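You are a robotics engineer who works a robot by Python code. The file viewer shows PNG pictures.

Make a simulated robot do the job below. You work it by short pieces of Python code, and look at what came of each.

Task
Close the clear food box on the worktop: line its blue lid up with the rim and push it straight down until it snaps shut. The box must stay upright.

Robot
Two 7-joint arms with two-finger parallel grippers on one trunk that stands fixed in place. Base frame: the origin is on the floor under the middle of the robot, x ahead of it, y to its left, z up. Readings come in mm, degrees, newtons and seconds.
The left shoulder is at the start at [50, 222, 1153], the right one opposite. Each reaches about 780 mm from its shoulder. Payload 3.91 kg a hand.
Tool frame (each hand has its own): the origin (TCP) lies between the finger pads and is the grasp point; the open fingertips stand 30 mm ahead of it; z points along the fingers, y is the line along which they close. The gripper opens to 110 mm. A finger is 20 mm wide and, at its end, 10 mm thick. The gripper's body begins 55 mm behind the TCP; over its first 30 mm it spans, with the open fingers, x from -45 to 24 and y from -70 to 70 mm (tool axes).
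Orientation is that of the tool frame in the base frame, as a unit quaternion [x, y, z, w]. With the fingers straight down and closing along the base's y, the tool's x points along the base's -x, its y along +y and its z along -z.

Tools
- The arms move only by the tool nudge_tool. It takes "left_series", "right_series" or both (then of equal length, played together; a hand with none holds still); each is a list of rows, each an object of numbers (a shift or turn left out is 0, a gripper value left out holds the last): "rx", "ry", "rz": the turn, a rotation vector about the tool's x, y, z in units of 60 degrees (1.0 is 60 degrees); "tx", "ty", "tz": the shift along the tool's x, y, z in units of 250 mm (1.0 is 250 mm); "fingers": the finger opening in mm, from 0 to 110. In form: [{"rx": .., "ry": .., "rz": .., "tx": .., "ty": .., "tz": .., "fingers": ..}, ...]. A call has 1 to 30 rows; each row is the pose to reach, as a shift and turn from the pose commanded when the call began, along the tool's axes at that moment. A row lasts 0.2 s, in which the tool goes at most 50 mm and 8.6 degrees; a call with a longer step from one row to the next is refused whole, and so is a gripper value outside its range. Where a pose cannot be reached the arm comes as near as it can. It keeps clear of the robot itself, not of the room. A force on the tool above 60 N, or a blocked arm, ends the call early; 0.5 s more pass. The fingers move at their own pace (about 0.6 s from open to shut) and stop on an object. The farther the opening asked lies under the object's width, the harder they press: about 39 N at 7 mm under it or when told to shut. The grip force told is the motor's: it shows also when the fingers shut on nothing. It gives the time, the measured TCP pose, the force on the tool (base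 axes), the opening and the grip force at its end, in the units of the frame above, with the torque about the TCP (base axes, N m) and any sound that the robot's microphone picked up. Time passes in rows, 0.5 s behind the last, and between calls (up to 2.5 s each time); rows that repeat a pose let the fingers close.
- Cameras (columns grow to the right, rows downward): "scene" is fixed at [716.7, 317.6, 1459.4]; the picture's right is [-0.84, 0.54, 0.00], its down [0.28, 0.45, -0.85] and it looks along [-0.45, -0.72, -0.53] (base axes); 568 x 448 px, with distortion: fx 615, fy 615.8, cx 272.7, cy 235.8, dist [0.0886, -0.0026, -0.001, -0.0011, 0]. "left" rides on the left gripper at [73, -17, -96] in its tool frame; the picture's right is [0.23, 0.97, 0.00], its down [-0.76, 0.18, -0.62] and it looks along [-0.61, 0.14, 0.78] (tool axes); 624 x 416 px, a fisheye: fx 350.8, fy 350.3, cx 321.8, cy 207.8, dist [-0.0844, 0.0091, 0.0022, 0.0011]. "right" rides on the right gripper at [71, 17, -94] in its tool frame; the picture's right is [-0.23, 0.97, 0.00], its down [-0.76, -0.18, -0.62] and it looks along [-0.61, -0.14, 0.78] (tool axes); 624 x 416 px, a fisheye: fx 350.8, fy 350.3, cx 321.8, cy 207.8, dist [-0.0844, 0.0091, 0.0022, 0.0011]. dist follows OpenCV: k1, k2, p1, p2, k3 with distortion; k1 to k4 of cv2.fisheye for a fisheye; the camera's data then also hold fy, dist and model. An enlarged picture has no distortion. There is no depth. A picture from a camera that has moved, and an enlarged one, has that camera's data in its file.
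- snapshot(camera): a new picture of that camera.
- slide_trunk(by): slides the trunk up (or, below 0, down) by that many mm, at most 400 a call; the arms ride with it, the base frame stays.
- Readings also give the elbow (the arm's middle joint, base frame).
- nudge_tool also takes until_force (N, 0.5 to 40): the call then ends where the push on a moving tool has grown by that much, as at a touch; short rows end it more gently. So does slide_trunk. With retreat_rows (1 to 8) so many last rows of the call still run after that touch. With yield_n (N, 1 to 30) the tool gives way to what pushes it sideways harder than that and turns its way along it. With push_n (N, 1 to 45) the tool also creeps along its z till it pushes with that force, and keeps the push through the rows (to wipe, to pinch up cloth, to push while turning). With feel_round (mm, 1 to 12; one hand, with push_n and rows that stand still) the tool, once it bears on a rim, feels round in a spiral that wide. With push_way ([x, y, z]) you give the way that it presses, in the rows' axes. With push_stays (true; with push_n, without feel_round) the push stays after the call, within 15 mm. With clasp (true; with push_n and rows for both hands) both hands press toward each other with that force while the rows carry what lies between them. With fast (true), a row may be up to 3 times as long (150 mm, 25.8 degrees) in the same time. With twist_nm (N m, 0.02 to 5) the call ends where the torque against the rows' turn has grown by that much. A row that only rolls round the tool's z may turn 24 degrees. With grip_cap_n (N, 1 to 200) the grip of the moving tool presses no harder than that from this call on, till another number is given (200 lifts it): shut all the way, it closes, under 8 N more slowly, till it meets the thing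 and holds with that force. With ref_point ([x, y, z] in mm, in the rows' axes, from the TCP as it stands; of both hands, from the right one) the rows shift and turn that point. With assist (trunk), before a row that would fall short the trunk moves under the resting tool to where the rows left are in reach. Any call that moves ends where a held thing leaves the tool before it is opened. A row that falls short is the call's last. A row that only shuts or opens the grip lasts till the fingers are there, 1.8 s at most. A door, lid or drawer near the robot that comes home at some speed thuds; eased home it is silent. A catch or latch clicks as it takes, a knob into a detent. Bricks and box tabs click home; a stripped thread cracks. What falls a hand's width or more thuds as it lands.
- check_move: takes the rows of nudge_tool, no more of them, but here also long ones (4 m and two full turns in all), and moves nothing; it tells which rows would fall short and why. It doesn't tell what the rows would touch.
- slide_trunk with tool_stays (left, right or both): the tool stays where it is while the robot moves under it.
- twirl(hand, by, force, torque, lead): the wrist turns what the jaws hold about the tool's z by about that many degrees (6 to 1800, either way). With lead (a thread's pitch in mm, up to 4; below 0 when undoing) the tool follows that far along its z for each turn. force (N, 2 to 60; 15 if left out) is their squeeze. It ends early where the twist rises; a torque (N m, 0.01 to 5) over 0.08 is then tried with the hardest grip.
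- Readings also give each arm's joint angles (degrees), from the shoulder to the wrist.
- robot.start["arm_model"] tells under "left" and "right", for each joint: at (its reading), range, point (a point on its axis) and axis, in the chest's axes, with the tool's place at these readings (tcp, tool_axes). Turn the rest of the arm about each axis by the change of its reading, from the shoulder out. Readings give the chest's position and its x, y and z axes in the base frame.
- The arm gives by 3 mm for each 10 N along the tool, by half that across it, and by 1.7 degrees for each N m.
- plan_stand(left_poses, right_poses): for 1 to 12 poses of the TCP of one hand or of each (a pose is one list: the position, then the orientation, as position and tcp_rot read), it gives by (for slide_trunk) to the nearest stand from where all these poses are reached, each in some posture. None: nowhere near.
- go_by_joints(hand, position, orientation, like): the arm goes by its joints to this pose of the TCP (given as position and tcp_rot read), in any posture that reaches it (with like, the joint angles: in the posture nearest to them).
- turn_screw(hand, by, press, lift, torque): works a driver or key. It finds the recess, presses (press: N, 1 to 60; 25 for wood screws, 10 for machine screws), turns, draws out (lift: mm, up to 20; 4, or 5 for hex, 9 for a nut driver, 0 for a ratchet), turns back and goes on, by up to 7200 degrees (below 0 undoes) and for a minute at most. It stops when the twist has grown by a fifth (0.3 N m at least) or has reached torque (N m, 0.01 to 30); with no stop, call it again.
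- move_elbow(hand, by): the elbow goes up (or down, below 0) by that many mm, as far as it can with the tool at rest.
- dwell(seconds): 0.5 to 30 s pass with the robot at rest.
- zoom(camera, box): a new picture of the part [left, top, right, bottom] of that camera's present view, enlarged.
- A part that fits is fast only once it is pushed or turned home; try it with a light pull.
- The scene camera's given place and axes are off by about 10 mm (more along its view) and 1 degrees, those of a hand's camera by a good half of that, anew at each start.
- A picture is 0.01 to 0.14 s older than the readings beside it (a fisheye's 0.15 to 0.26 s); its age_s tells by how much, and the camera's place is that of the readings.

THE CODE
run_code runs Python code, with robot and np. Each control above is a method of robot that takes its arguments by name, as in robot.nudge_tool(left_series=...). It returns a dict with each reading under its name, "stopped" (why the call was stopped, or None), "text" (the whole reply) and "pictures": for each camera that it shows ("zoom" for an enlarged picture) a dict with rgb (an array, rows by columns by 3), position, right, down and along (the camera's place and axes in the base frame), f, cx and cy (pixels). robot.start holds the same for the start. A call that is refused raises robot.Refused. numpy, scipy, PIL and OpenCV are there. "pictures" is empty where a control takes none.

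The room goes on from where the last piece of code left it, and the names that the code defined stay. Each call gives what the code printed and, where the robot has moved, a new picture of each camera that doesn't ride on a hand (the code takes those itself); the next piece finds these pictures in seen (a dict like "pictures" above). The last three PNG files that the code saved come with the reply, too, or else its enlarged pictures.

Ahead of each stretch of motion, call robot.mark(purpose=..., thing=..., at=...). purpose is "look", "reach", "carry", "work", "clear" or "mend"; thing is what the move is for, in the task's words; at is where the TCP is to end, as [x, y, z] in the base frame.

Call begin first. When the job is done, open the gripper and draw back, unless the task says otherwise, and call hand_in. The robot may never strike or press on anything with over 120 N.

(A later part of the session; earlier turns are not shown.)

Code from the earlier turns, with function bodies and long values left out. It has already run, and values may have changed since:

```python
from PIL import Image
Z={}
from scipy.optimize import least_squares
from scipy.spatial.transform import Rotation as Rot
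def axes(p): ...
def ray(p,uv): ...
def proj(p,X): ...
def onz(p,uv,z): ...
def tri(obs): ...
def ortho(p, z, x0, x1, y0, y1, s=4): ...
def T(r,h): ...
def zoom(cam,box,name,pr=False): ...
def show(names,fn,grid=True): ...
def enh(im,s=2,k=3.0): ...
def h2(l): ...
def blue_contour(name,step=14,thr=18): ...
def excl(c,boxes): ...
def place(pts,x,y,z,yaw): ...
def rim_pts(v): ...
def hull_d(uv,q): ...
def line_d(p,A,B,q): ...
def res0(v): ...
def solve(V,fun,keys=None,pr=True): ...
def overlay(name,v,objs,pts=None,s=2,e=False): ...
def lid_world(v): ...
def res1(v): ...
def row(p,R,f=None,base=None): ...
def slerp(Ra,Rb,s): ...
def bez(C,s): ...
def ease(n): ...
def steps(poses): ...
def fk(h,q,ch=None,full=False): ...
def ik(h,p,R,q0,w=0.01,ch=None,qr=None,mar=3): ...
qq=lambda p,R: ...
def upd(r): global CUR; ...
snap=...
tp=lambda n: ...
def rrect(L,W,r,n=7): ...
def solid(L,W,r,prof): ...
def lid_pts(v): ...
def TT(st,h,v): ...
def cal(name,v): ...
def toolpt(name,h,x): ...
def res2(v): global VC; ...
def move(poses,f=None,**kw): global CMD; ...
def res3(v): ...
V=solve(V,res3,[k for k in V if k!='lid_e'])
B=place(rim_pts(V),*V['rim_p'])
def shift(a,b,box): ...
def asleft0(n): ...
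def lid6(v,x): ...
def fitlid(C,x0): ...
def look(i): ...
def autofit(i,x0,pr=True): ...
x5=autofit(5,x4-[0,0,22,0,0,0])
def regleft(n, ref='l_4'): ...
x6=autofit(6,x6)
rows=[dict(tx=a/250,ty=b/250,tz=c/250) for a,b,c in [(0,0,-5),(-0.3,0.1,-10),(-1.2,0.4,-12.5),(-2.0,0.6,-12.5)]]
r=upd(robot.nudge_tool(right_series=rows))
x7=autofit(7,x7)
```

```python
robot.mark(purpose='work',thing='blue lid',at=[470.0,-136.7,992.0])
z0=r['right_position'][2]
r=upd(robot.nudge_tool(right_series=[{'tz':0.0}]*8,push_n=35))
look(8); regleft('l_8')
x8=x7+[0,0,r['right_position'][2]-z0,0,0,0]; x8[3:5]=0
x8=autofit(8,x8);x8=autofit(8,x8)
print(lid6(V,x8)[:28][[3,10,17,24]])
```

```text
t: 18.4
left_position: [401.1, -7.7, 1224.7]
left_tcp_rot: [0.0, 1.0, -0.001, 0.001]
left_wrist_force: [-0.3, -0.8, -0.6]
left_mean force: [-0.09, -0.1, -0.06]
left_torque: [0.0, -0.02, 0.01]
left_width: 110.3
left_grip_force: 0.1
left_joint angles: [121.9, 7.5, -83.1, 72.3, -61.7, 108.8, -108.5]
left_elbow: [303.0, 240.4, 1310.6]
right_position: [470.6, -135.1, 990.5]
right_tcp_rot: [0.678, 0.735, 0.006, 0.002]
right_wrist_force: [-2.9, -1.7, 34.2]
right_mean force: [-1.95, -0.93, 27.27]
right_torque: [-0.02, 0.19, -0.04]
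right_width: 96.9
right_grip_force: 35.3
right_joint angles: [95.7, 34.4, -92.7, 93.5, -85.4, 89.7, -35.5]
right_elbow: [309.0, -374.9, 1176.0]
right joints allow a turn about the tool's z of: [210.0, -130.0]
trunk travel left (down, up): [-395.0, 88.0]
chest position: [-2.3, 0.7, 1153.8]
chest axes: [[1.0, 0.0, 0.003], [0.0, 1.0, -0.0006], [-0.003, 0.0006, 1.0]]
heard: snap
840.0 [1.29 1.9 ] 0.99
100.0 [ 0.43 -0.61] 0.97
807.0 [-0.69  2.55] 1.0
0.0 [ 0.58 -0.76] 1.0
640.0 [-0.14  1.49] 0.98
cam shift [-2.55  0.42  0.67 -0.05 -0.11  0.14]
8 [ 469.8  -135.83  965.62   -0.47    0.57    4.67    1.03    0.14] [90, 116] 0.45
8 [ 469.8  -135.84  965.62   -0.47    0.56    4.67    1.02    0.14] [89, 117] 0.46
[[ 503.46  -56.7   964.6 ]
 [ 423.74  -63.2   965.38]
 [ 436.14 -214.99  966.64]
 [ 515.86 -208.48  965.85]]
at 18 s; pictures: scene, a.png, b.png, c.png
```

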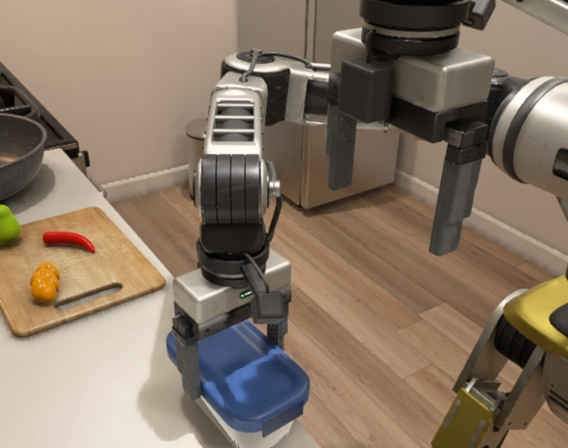

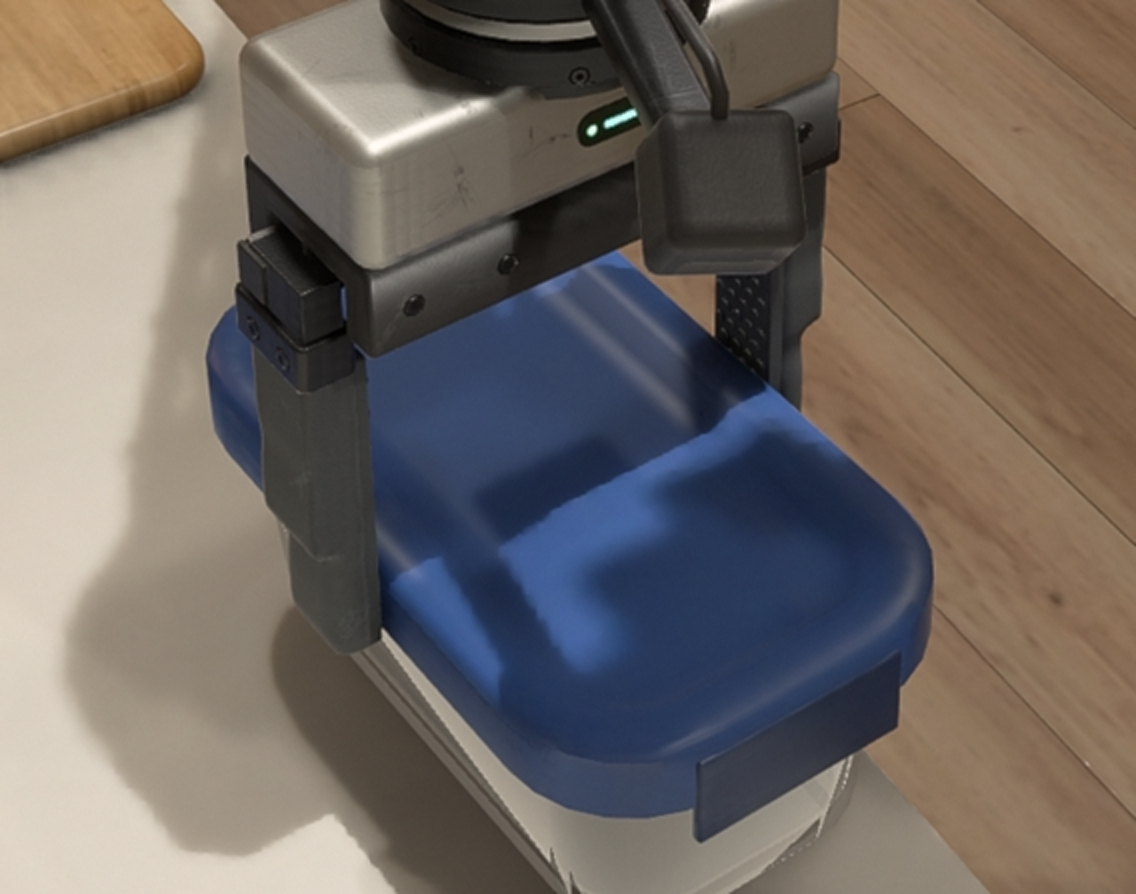

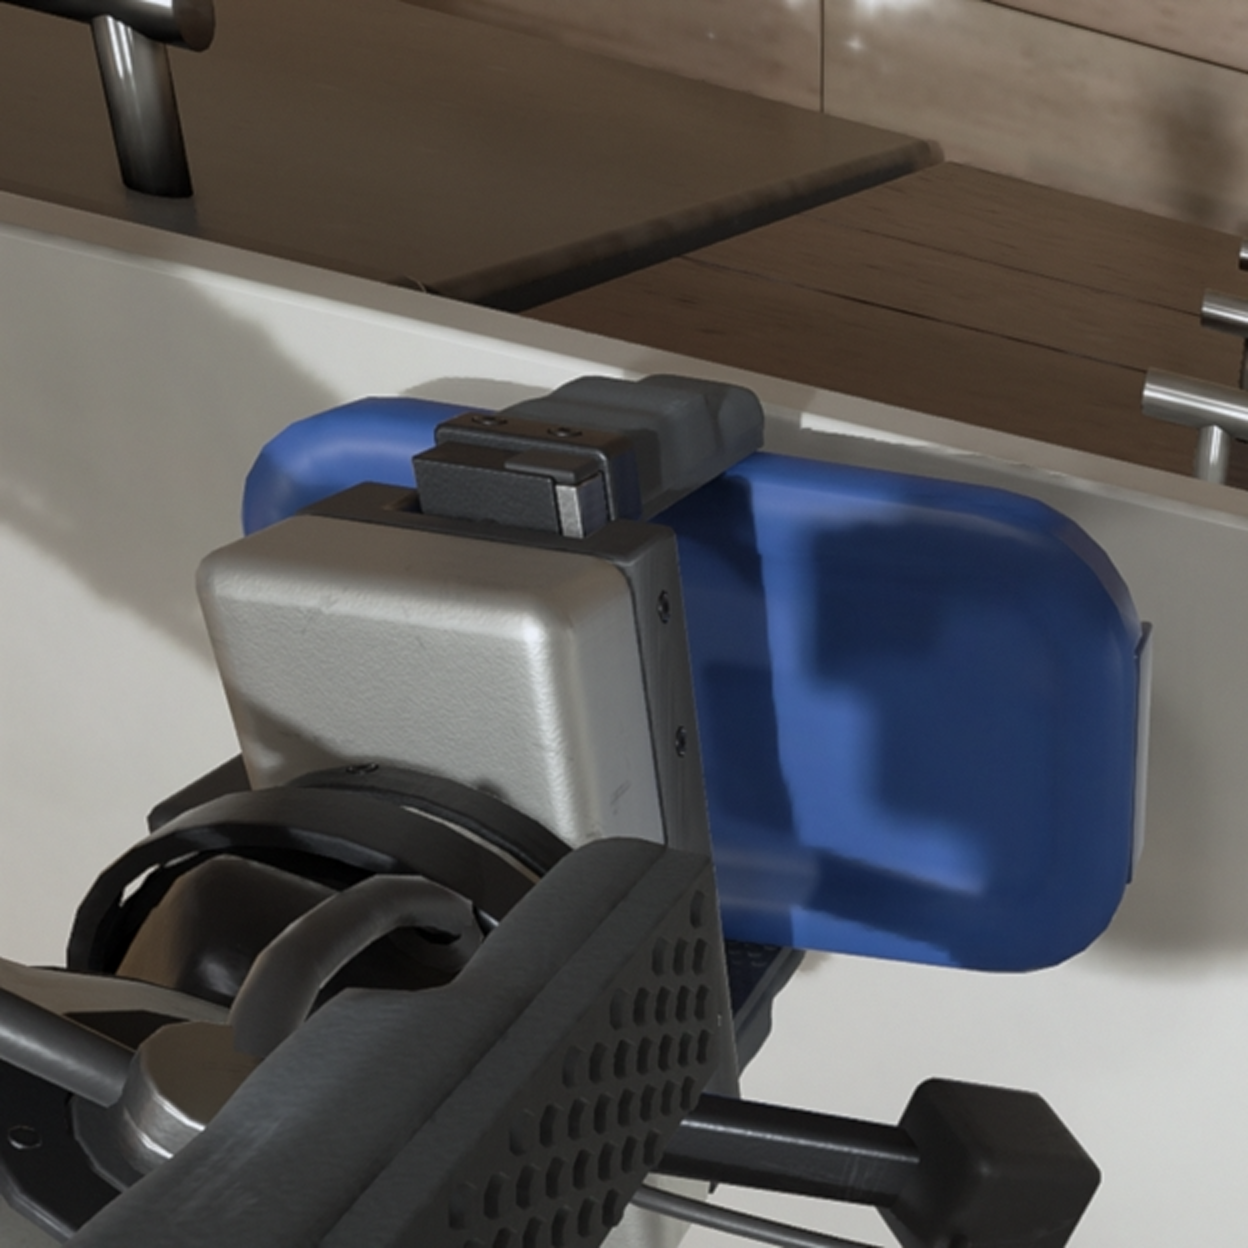

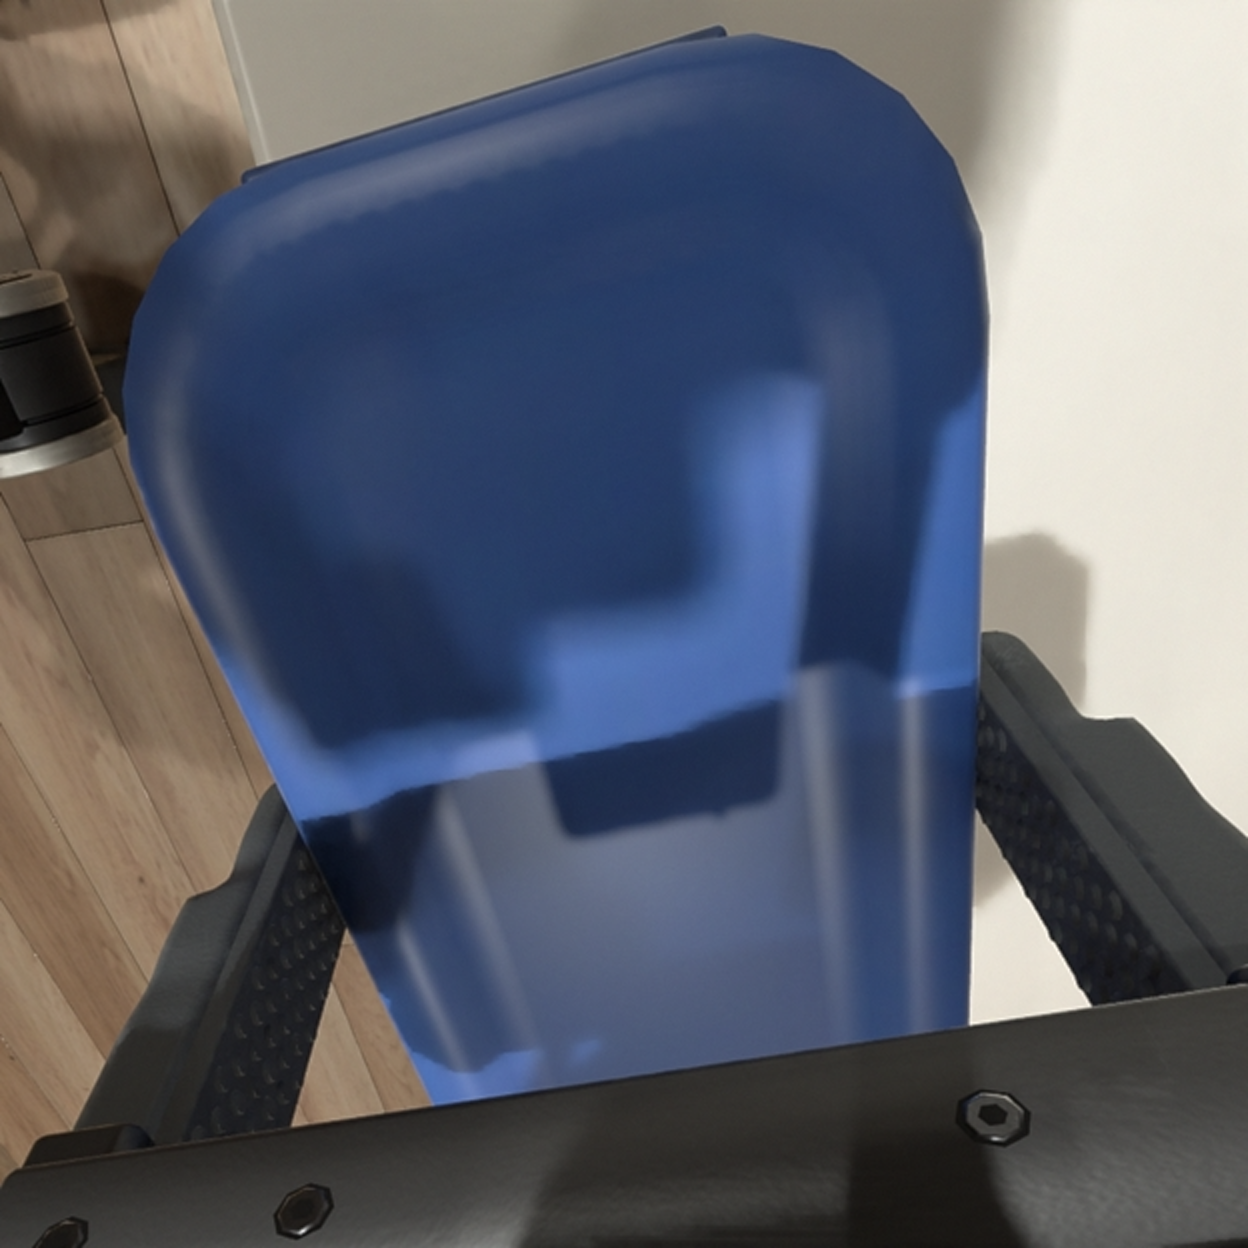

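```python
robot.mark(purpose='work',thing='blue lid',at=[470.3,-136.0,997.0])
z0=r['right_position'][2]
r=upd(robot.nudge_tool(right_series=[{'tz':-d/250} for d in (4,10,16,20,23,24.5)]))
look(9); regleft('l_9')
x9=autofit(9,x8+[0,0,r['right_position'][2]-z0,0,0,0]);x9=autofit(9,x9)
Image.fromarray(np.vstack([enh(Z[n]['rgb'][230:447,110:480],3,2) for n in('s_8','s_9')])).save('c.png')
```

```text
t: 19.9
left_position: [404.2, -8.4, 1224.9]
left_tcp_rot: [0.0, 1.0, 0.0, 0.001]
left_wrist_force: [-0.1, 0.8, -0.4]
left_torque: [0.03, 0.03, 0.01]
left_width: 110.3
left_grip_force: 0.1
left_joint angles: [122.0, 7.5, -83.1, 72.2, -61.7, 108.9, -108.5]
left_elbow: [301.3, 241.9, 1312.8]
right_position: [470.6, -137.2, 998.5]
right_tcp_rot: [0.678, 0.735, 0.0, 0.001]
right_wrist_force: [1.0, 0.6, -0.9]
right_torque: [0.0, 0.01, -0.01]
right_width: 96.9
right_grip_force: 34.9
right_joint angles: [96.5, 34.3, -92.3, 93.3, -84.6, 91.1, -35.6]
right_elbow: [308.8, -374.2, 1181.5]
right joints allow a turn about the tool's z of: [210.0, -130.0]
trunk travel left (down, up): [-395.0, 88.0]
chest position: [-0.6, 0.2, 1153.0]
chest axes: [[1.0, 0.0, -0.0001], [0.0, 1.0, 0.0], [0.0001, 0.0, 1.0]]
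840.0 [ 0.7 -0. ] 1.0
100.0 [-0.06 -0.18] 0.99
807.0 [ 0.04 -0.37] 0.99
0.0 [ 0.09 -0.17] 0.97
640.0 [ 0.21 -0.21] 0.99
cam shift [-0.03 -0.03  0.53  0.01 -0.01 -0.02]
9 [ 469.91 -137.86  971.05   -0.68    1.42    4.75    0.89    0.06] [91, 119] 0.44
9 [ 469.91 -137.86  971.04   -0.68    1.41    4.75    0.89    0.06] [92, 119] 0.44
at 20 s; pictures: scene, a.png, b.png, c.png
```

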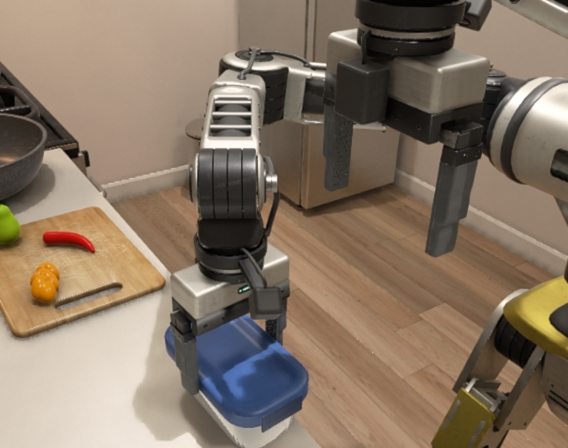

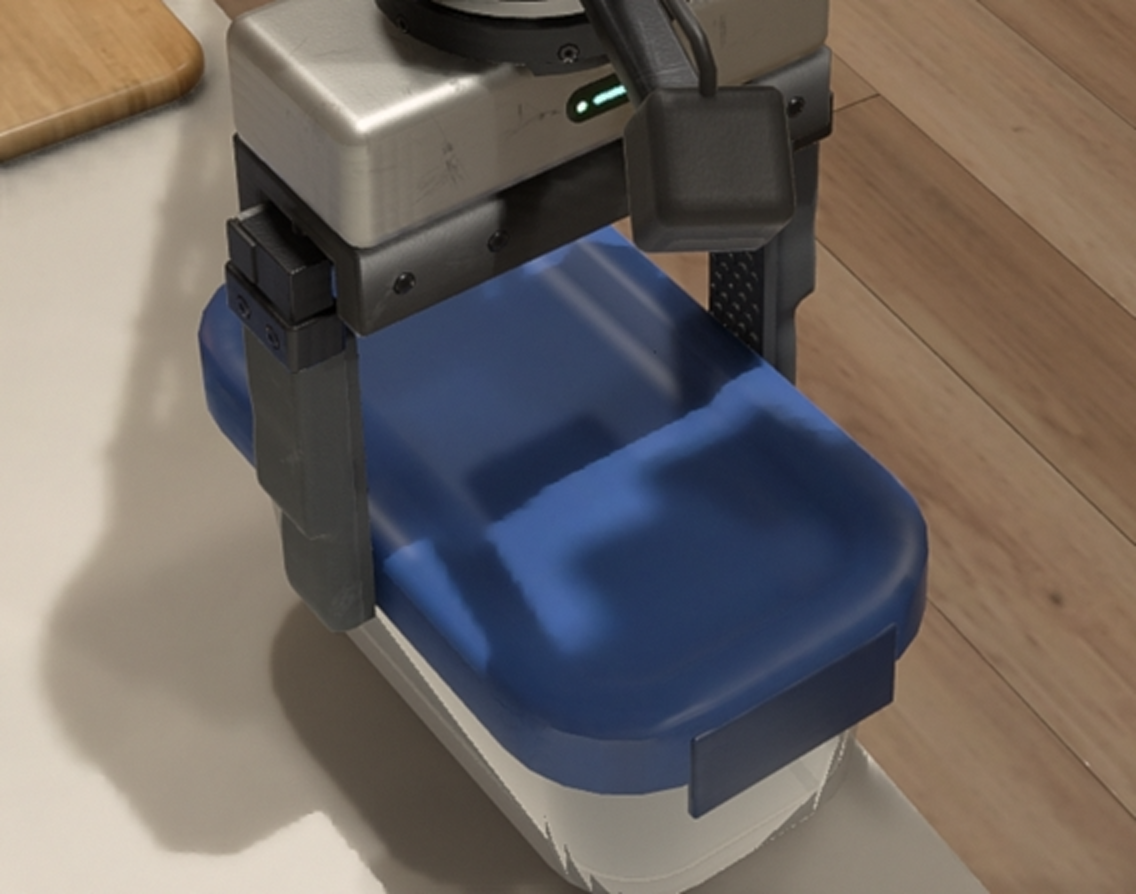

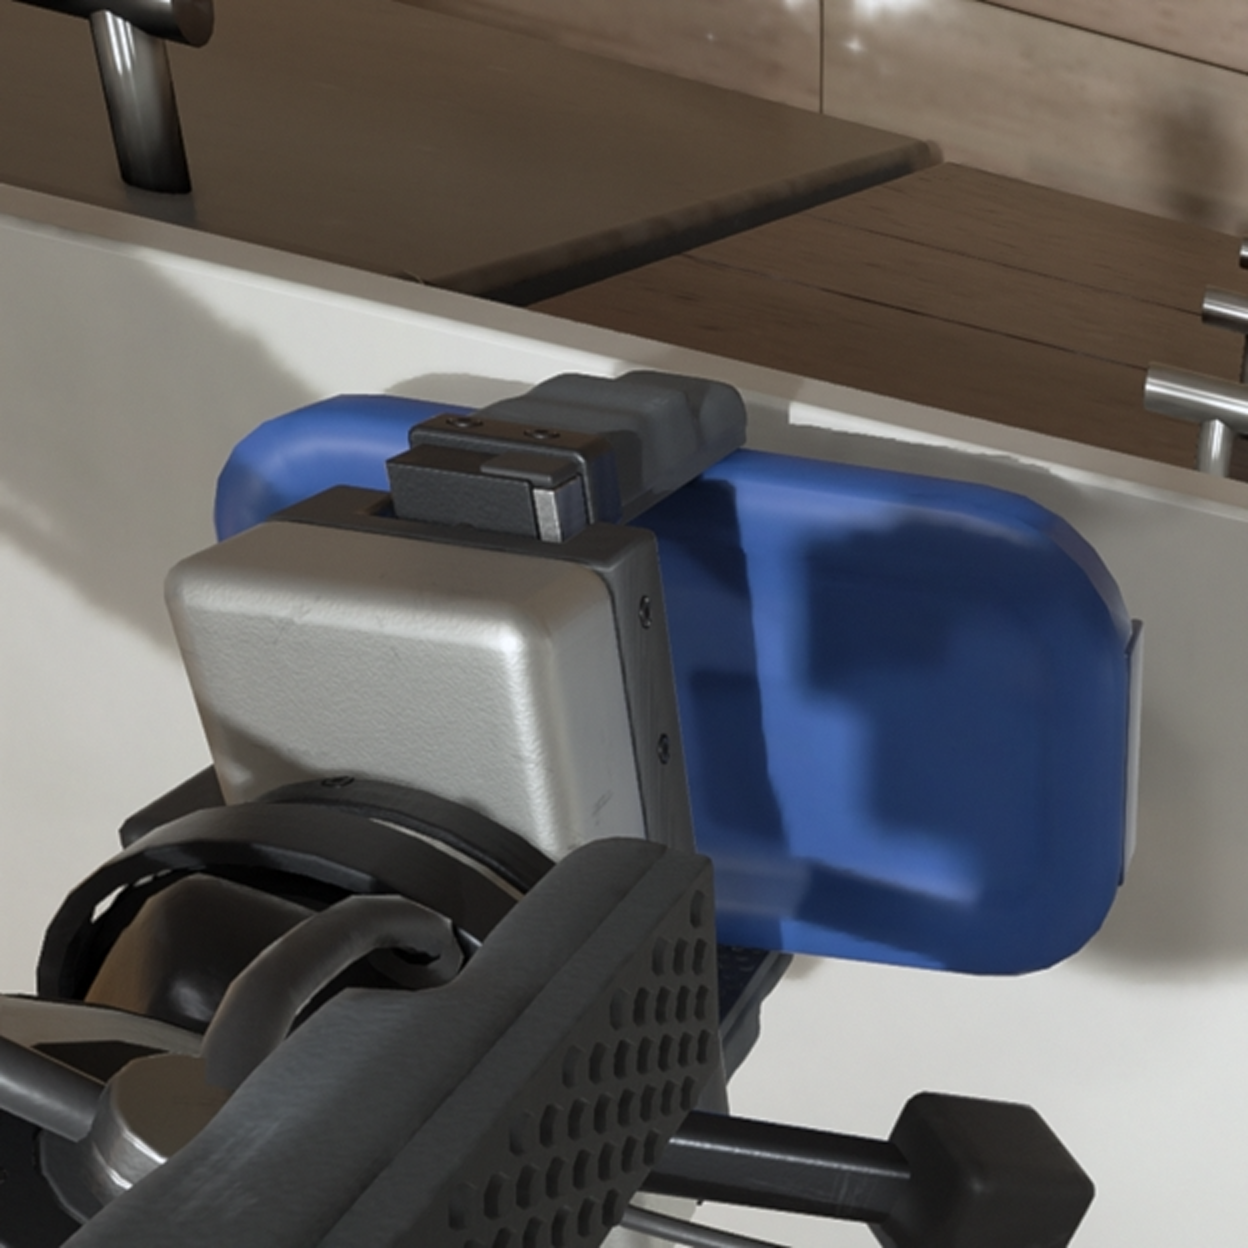

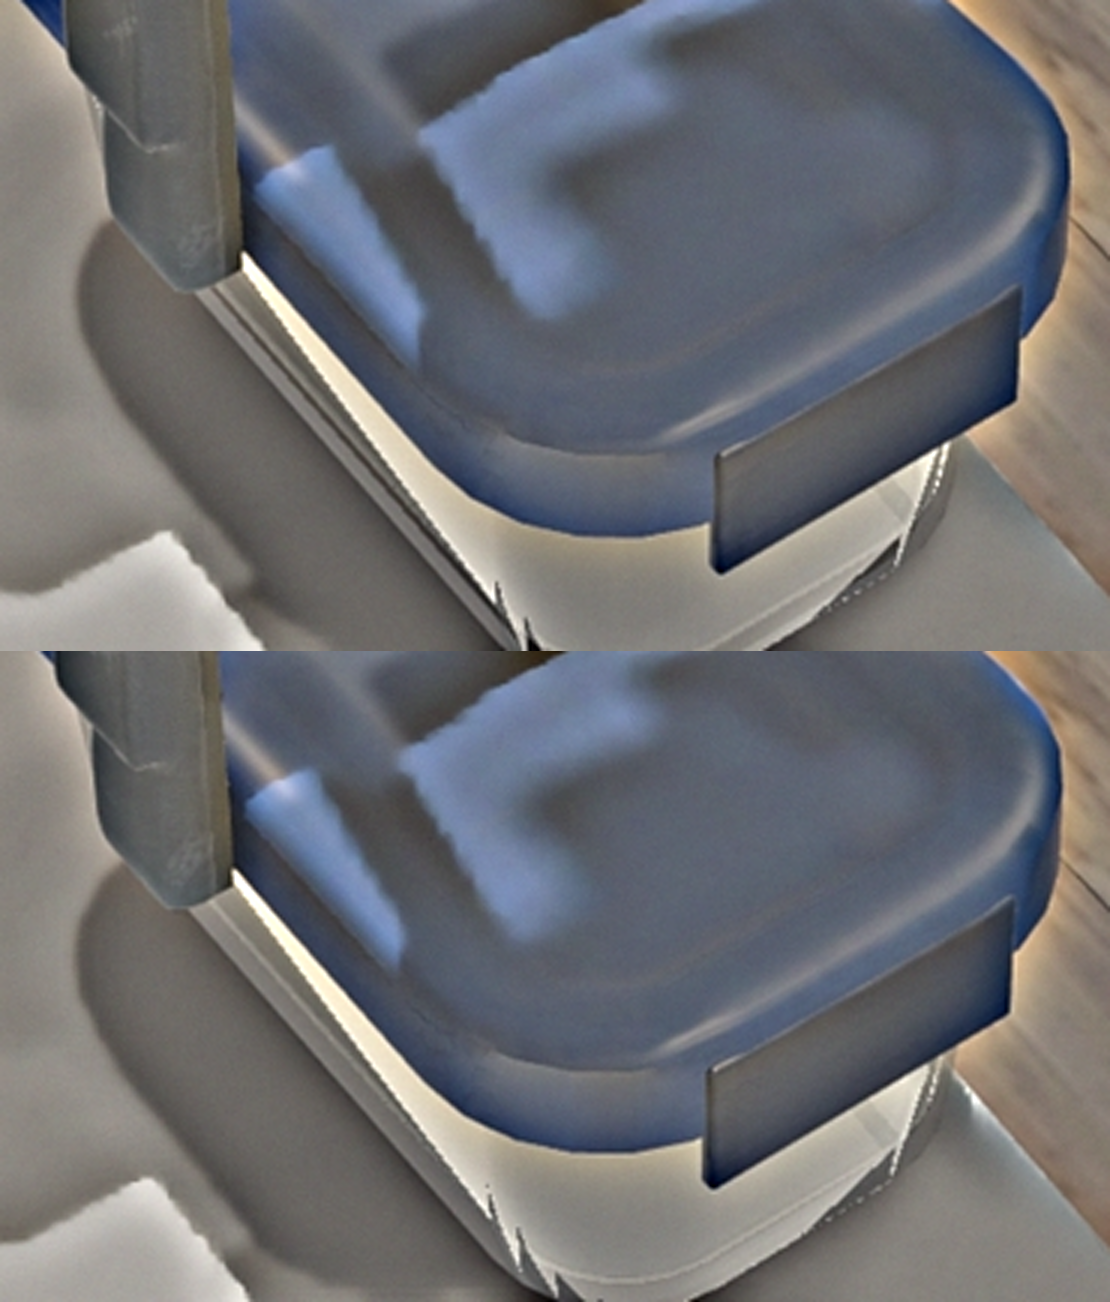

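```python
robot.mark(purpose='carry',thing='clear food box',at=[470.3,-137.0,992.0])
r=upd(robot.nudge_tool(right_series=[{'tz':d/250} for d in (2.5,4.8,6.3)]))
if r['right_wrist_force'][2]>-0.3 or True:
    CMD=list(T(r,'right')); p0=CMD[0]; end=p0+[5,-45,90]
    poses=[(p0,CMD[1])]+[(bez([p0,p0+[0,0,50],p0+[0,0,75],end],s),CMD[1]) for s in ease(8)]
    print(robot.check_move(right_series=[row(*q) for q in poses])['text'])
look(10); regleft('l_10'); x10=autofit(10,x9-[0,0,5.5,0,0,0]);x10=autofit(10,x10)
if x10[2]<966.5:
    robot.mark(purpose='clear',thing='clear food box',at=[float(x) for x in end])
    r=move(poses,110)
    look(11); regleft('l_11'); x11=autofit(11,x10);x11=autofit(11,x11)
    snap('right','right11'); Image.fromarray(overlay('right11',V,[])).save('c.png')
```

```text
t: 20.8
left_position: [404.2, -8.2, 1224.6]
left_tcp_rot: [0.0, 1.0, 0.0, 0.001]
left_wrist_force: [0.2, 1.0, -0.1]
left_torque: [0.02, 0.04, 0.0]
left_width: 110.3
left_grip_force: 0.0
left_joint angles: [122.0, 7.5, -83.1, 72.2, -61.7, 108.8, -108.5]
left_elbow: [301.1, 241.0, 1312.0]
right_position: [470.9, -137.8, 991.9]
right_tcp_rot: [0.678, 0.735, 0.001, 0.001]
right_wrist_force: [0.4, -0.5, 0.0]
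right_torque: [0.09, -0.04, -0.02]
right_width: 96.9
right_grip_force: 34.9
right_joint angles: [95.9, 34.6, -92.6, 93.6, -85.1, 90.4, -35.6]
right_elbow: [306.6, -374.9, 1179.9]
right joints allow a turn about the tool's z of: [210.0, -130.0]
trunk travel left (down, up): [-395.0, 88.0]
chest position: [-0.7, 0.2, 1153.0]
chest axes: [[1.0, 0.0, 0.0], [0.0, 1.0, -0.0001], [0.0, 0.0001, 1.0]]
every row is in reach
840.0 [ 0.37 -0.  ] 0.99
100.0 [-0.01 -0.02] 1.0
807.0 [ 0.06 -0.18] 1.0
0.0 [ 0.07 -0.04] 0.99
640.0 [ 0.06 -0.1 ] 1.0
cam shift [ 0.02 -0.01  0.27  0.   -0.   -0.01]
10 [ 469.6  -138.74  966.48   -0.67    1.01    4.63    0.57   -0.22] [93, 136] 0.66
10 [ 469.6  -138.74  966.48   -0.67    1.01    4.63    0.57   -0.22] [93, 136] 0.66
t: 23.1
left_position: [404.2, -8.3, 1224.4]
left_tcp_rot: [0.0, 1.0, 0.0, 0.001]
left_wrist_force: [0.0, 0.0, 0.0]
left_torque: [-0.01, 0.0, 0.02]
left_width: 110.3
left_grip_force: 0.1
left_joint angles: [122.0, 7.5, -83.1, 72.3, -61.7, 108.8, -108.5]
left_elbow: [301.1, 241.0, 1312.0]
right_position: [476.4, -182.5, 1082.0]
right_tcp_rot: [0.678, 0.735, 0.001, -0.002]
right_wrist_force: [0.0, 0.3, 0.1]
right_torque: [0.0, 0.03, 0.01]
right_width: 109.9
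right_grip_force: 0.0
right_joint angles: [103.8, 38.8, -87.4, 89.6, -79.1, 101.1, -42.6]
right_elbow: [287.1, -392.8, 1212.6]
right joints allow a turn about the tool's z of: [220.0, -130.0]
trunk travel left (down, up): [-395.0, 88.0]
chest position: [-0.7, 0.1, 1153.0]
chest axes: [[1.0, 0.0, 0.0], [0.0, 1.0, 0.0001], [0.0, -0.0001, 1.0]]
840.0 [0.68 1.74] 0.88
100.0 [ 0.05 -0.05] 1.0
807.0 [ 0.12 -0.01] 1.0
0.0 [ 0.13 -0.04] 0.99
640.0 [0.13 0.01] 1.0
cam shift [-0.48  0.1   0.13  0.01 -0.05 -0.13]
11 [ 469.02 -138.58  965.05   -0.03   -0.1     4.53   -0.02    0.18] [145, 190] 0.41
11 [ 469.02 -138.58  965.05   -0.03   -0.1     4.53   -0.02    0.18] [145, 190] 0.41
at 23 s; pictures: scene, a.png, b.png, c.png
```

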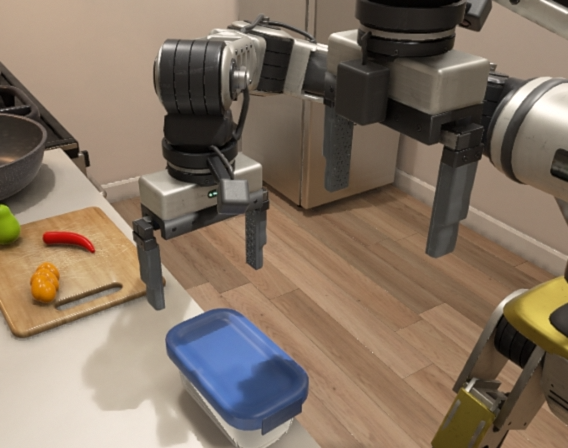

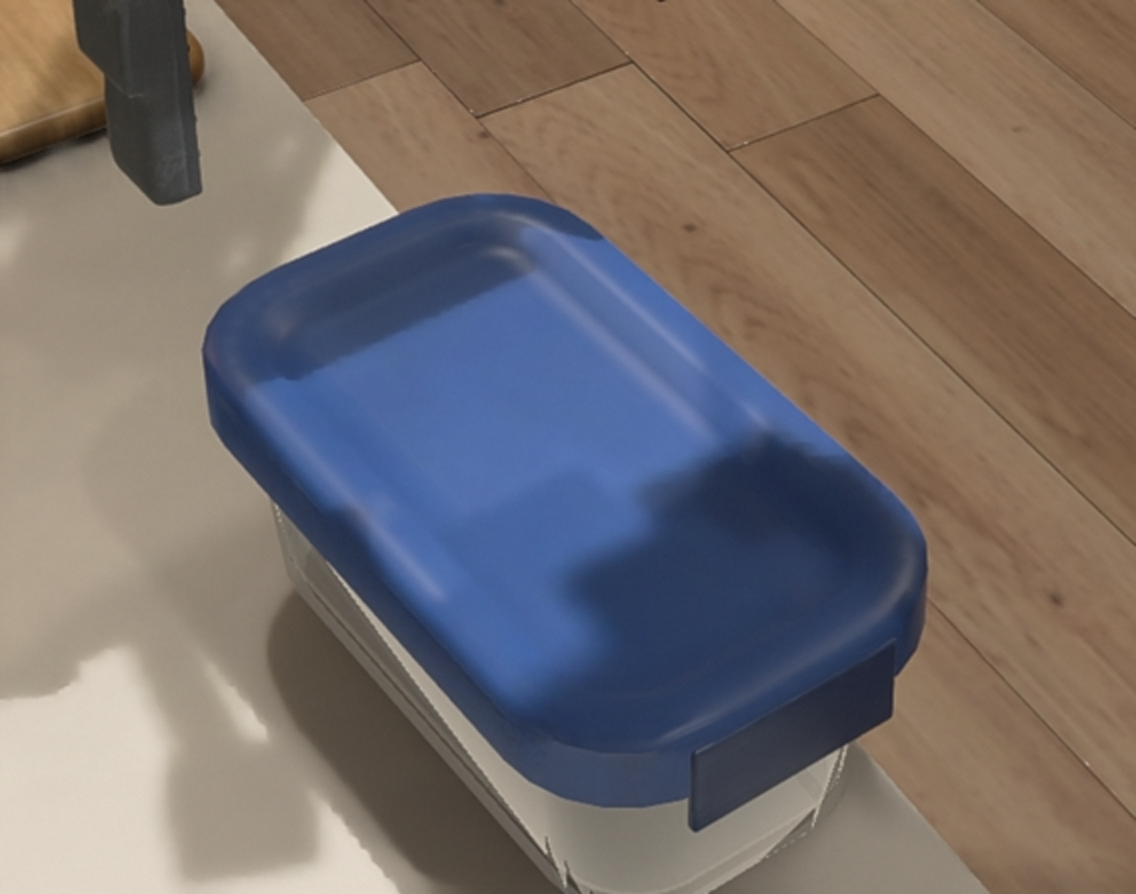

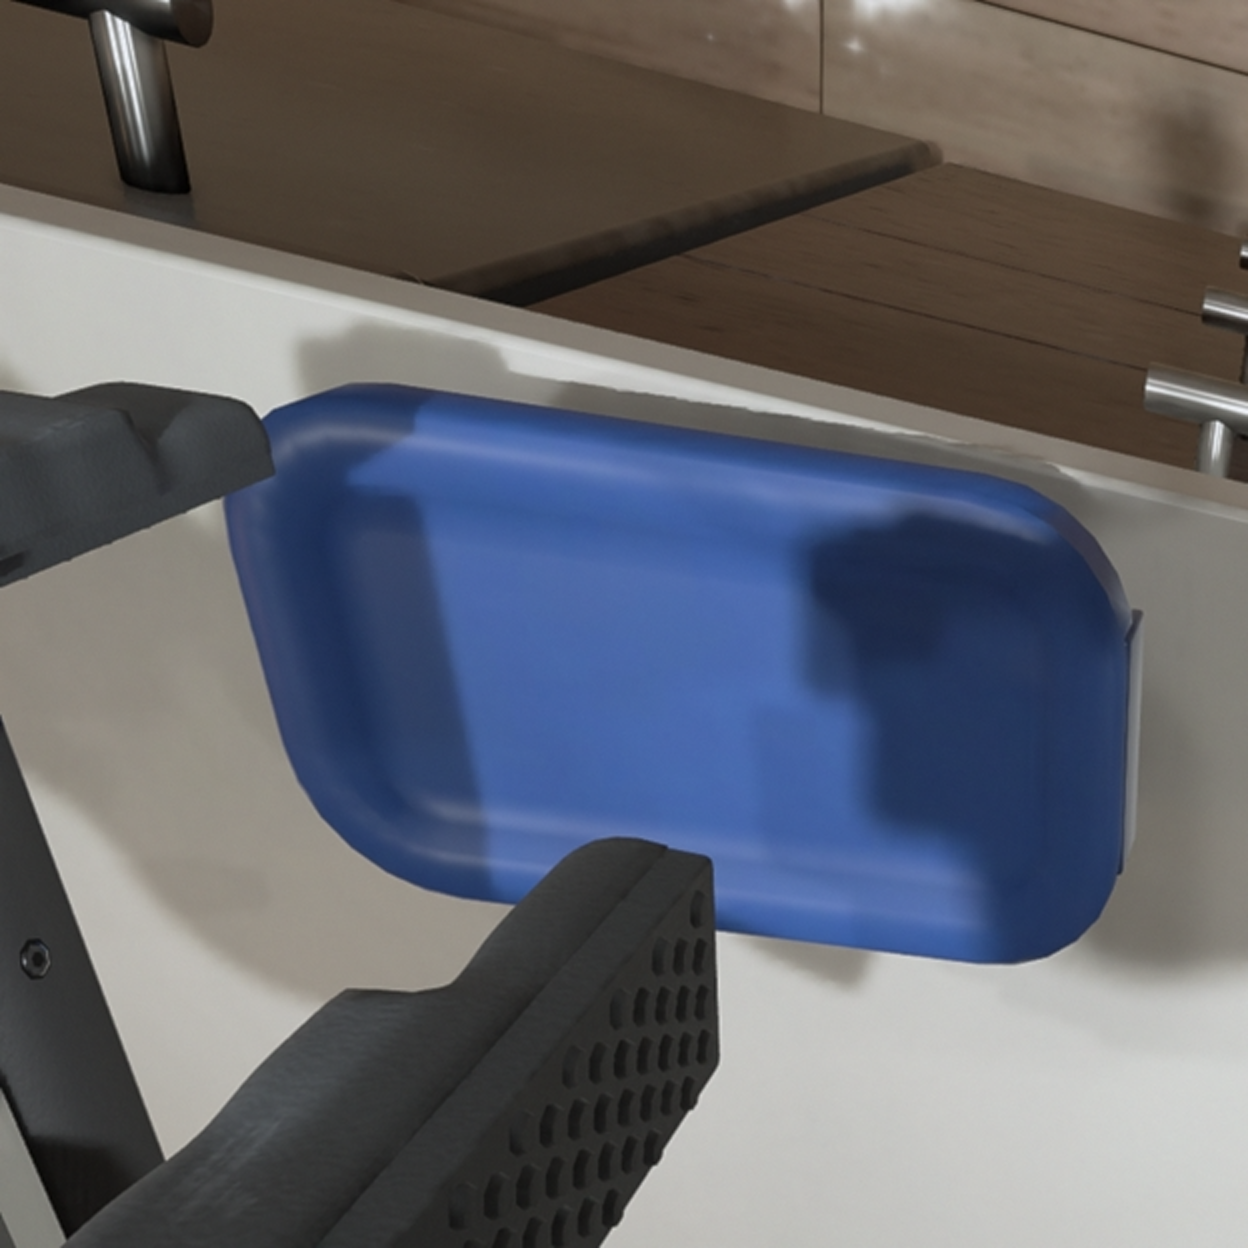

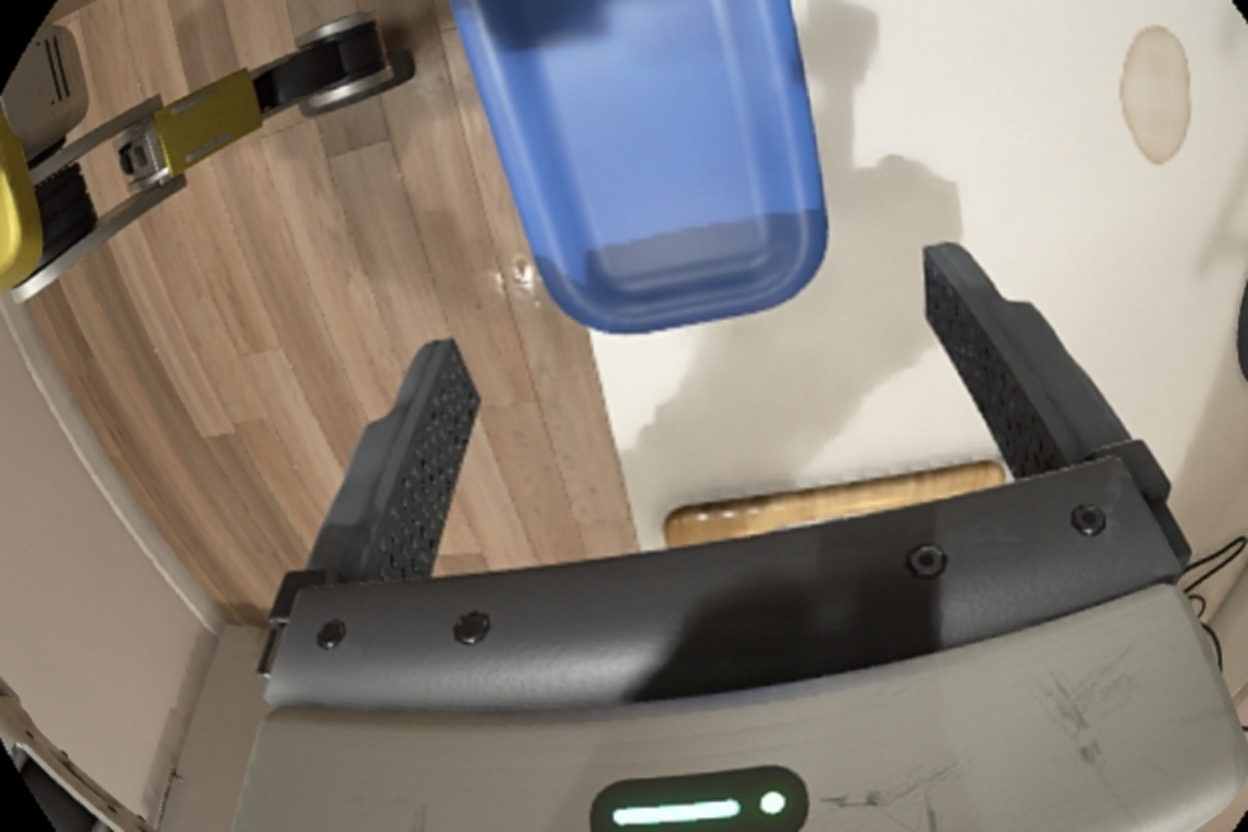

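Request:
hand_in()

```text
Handed in.
```

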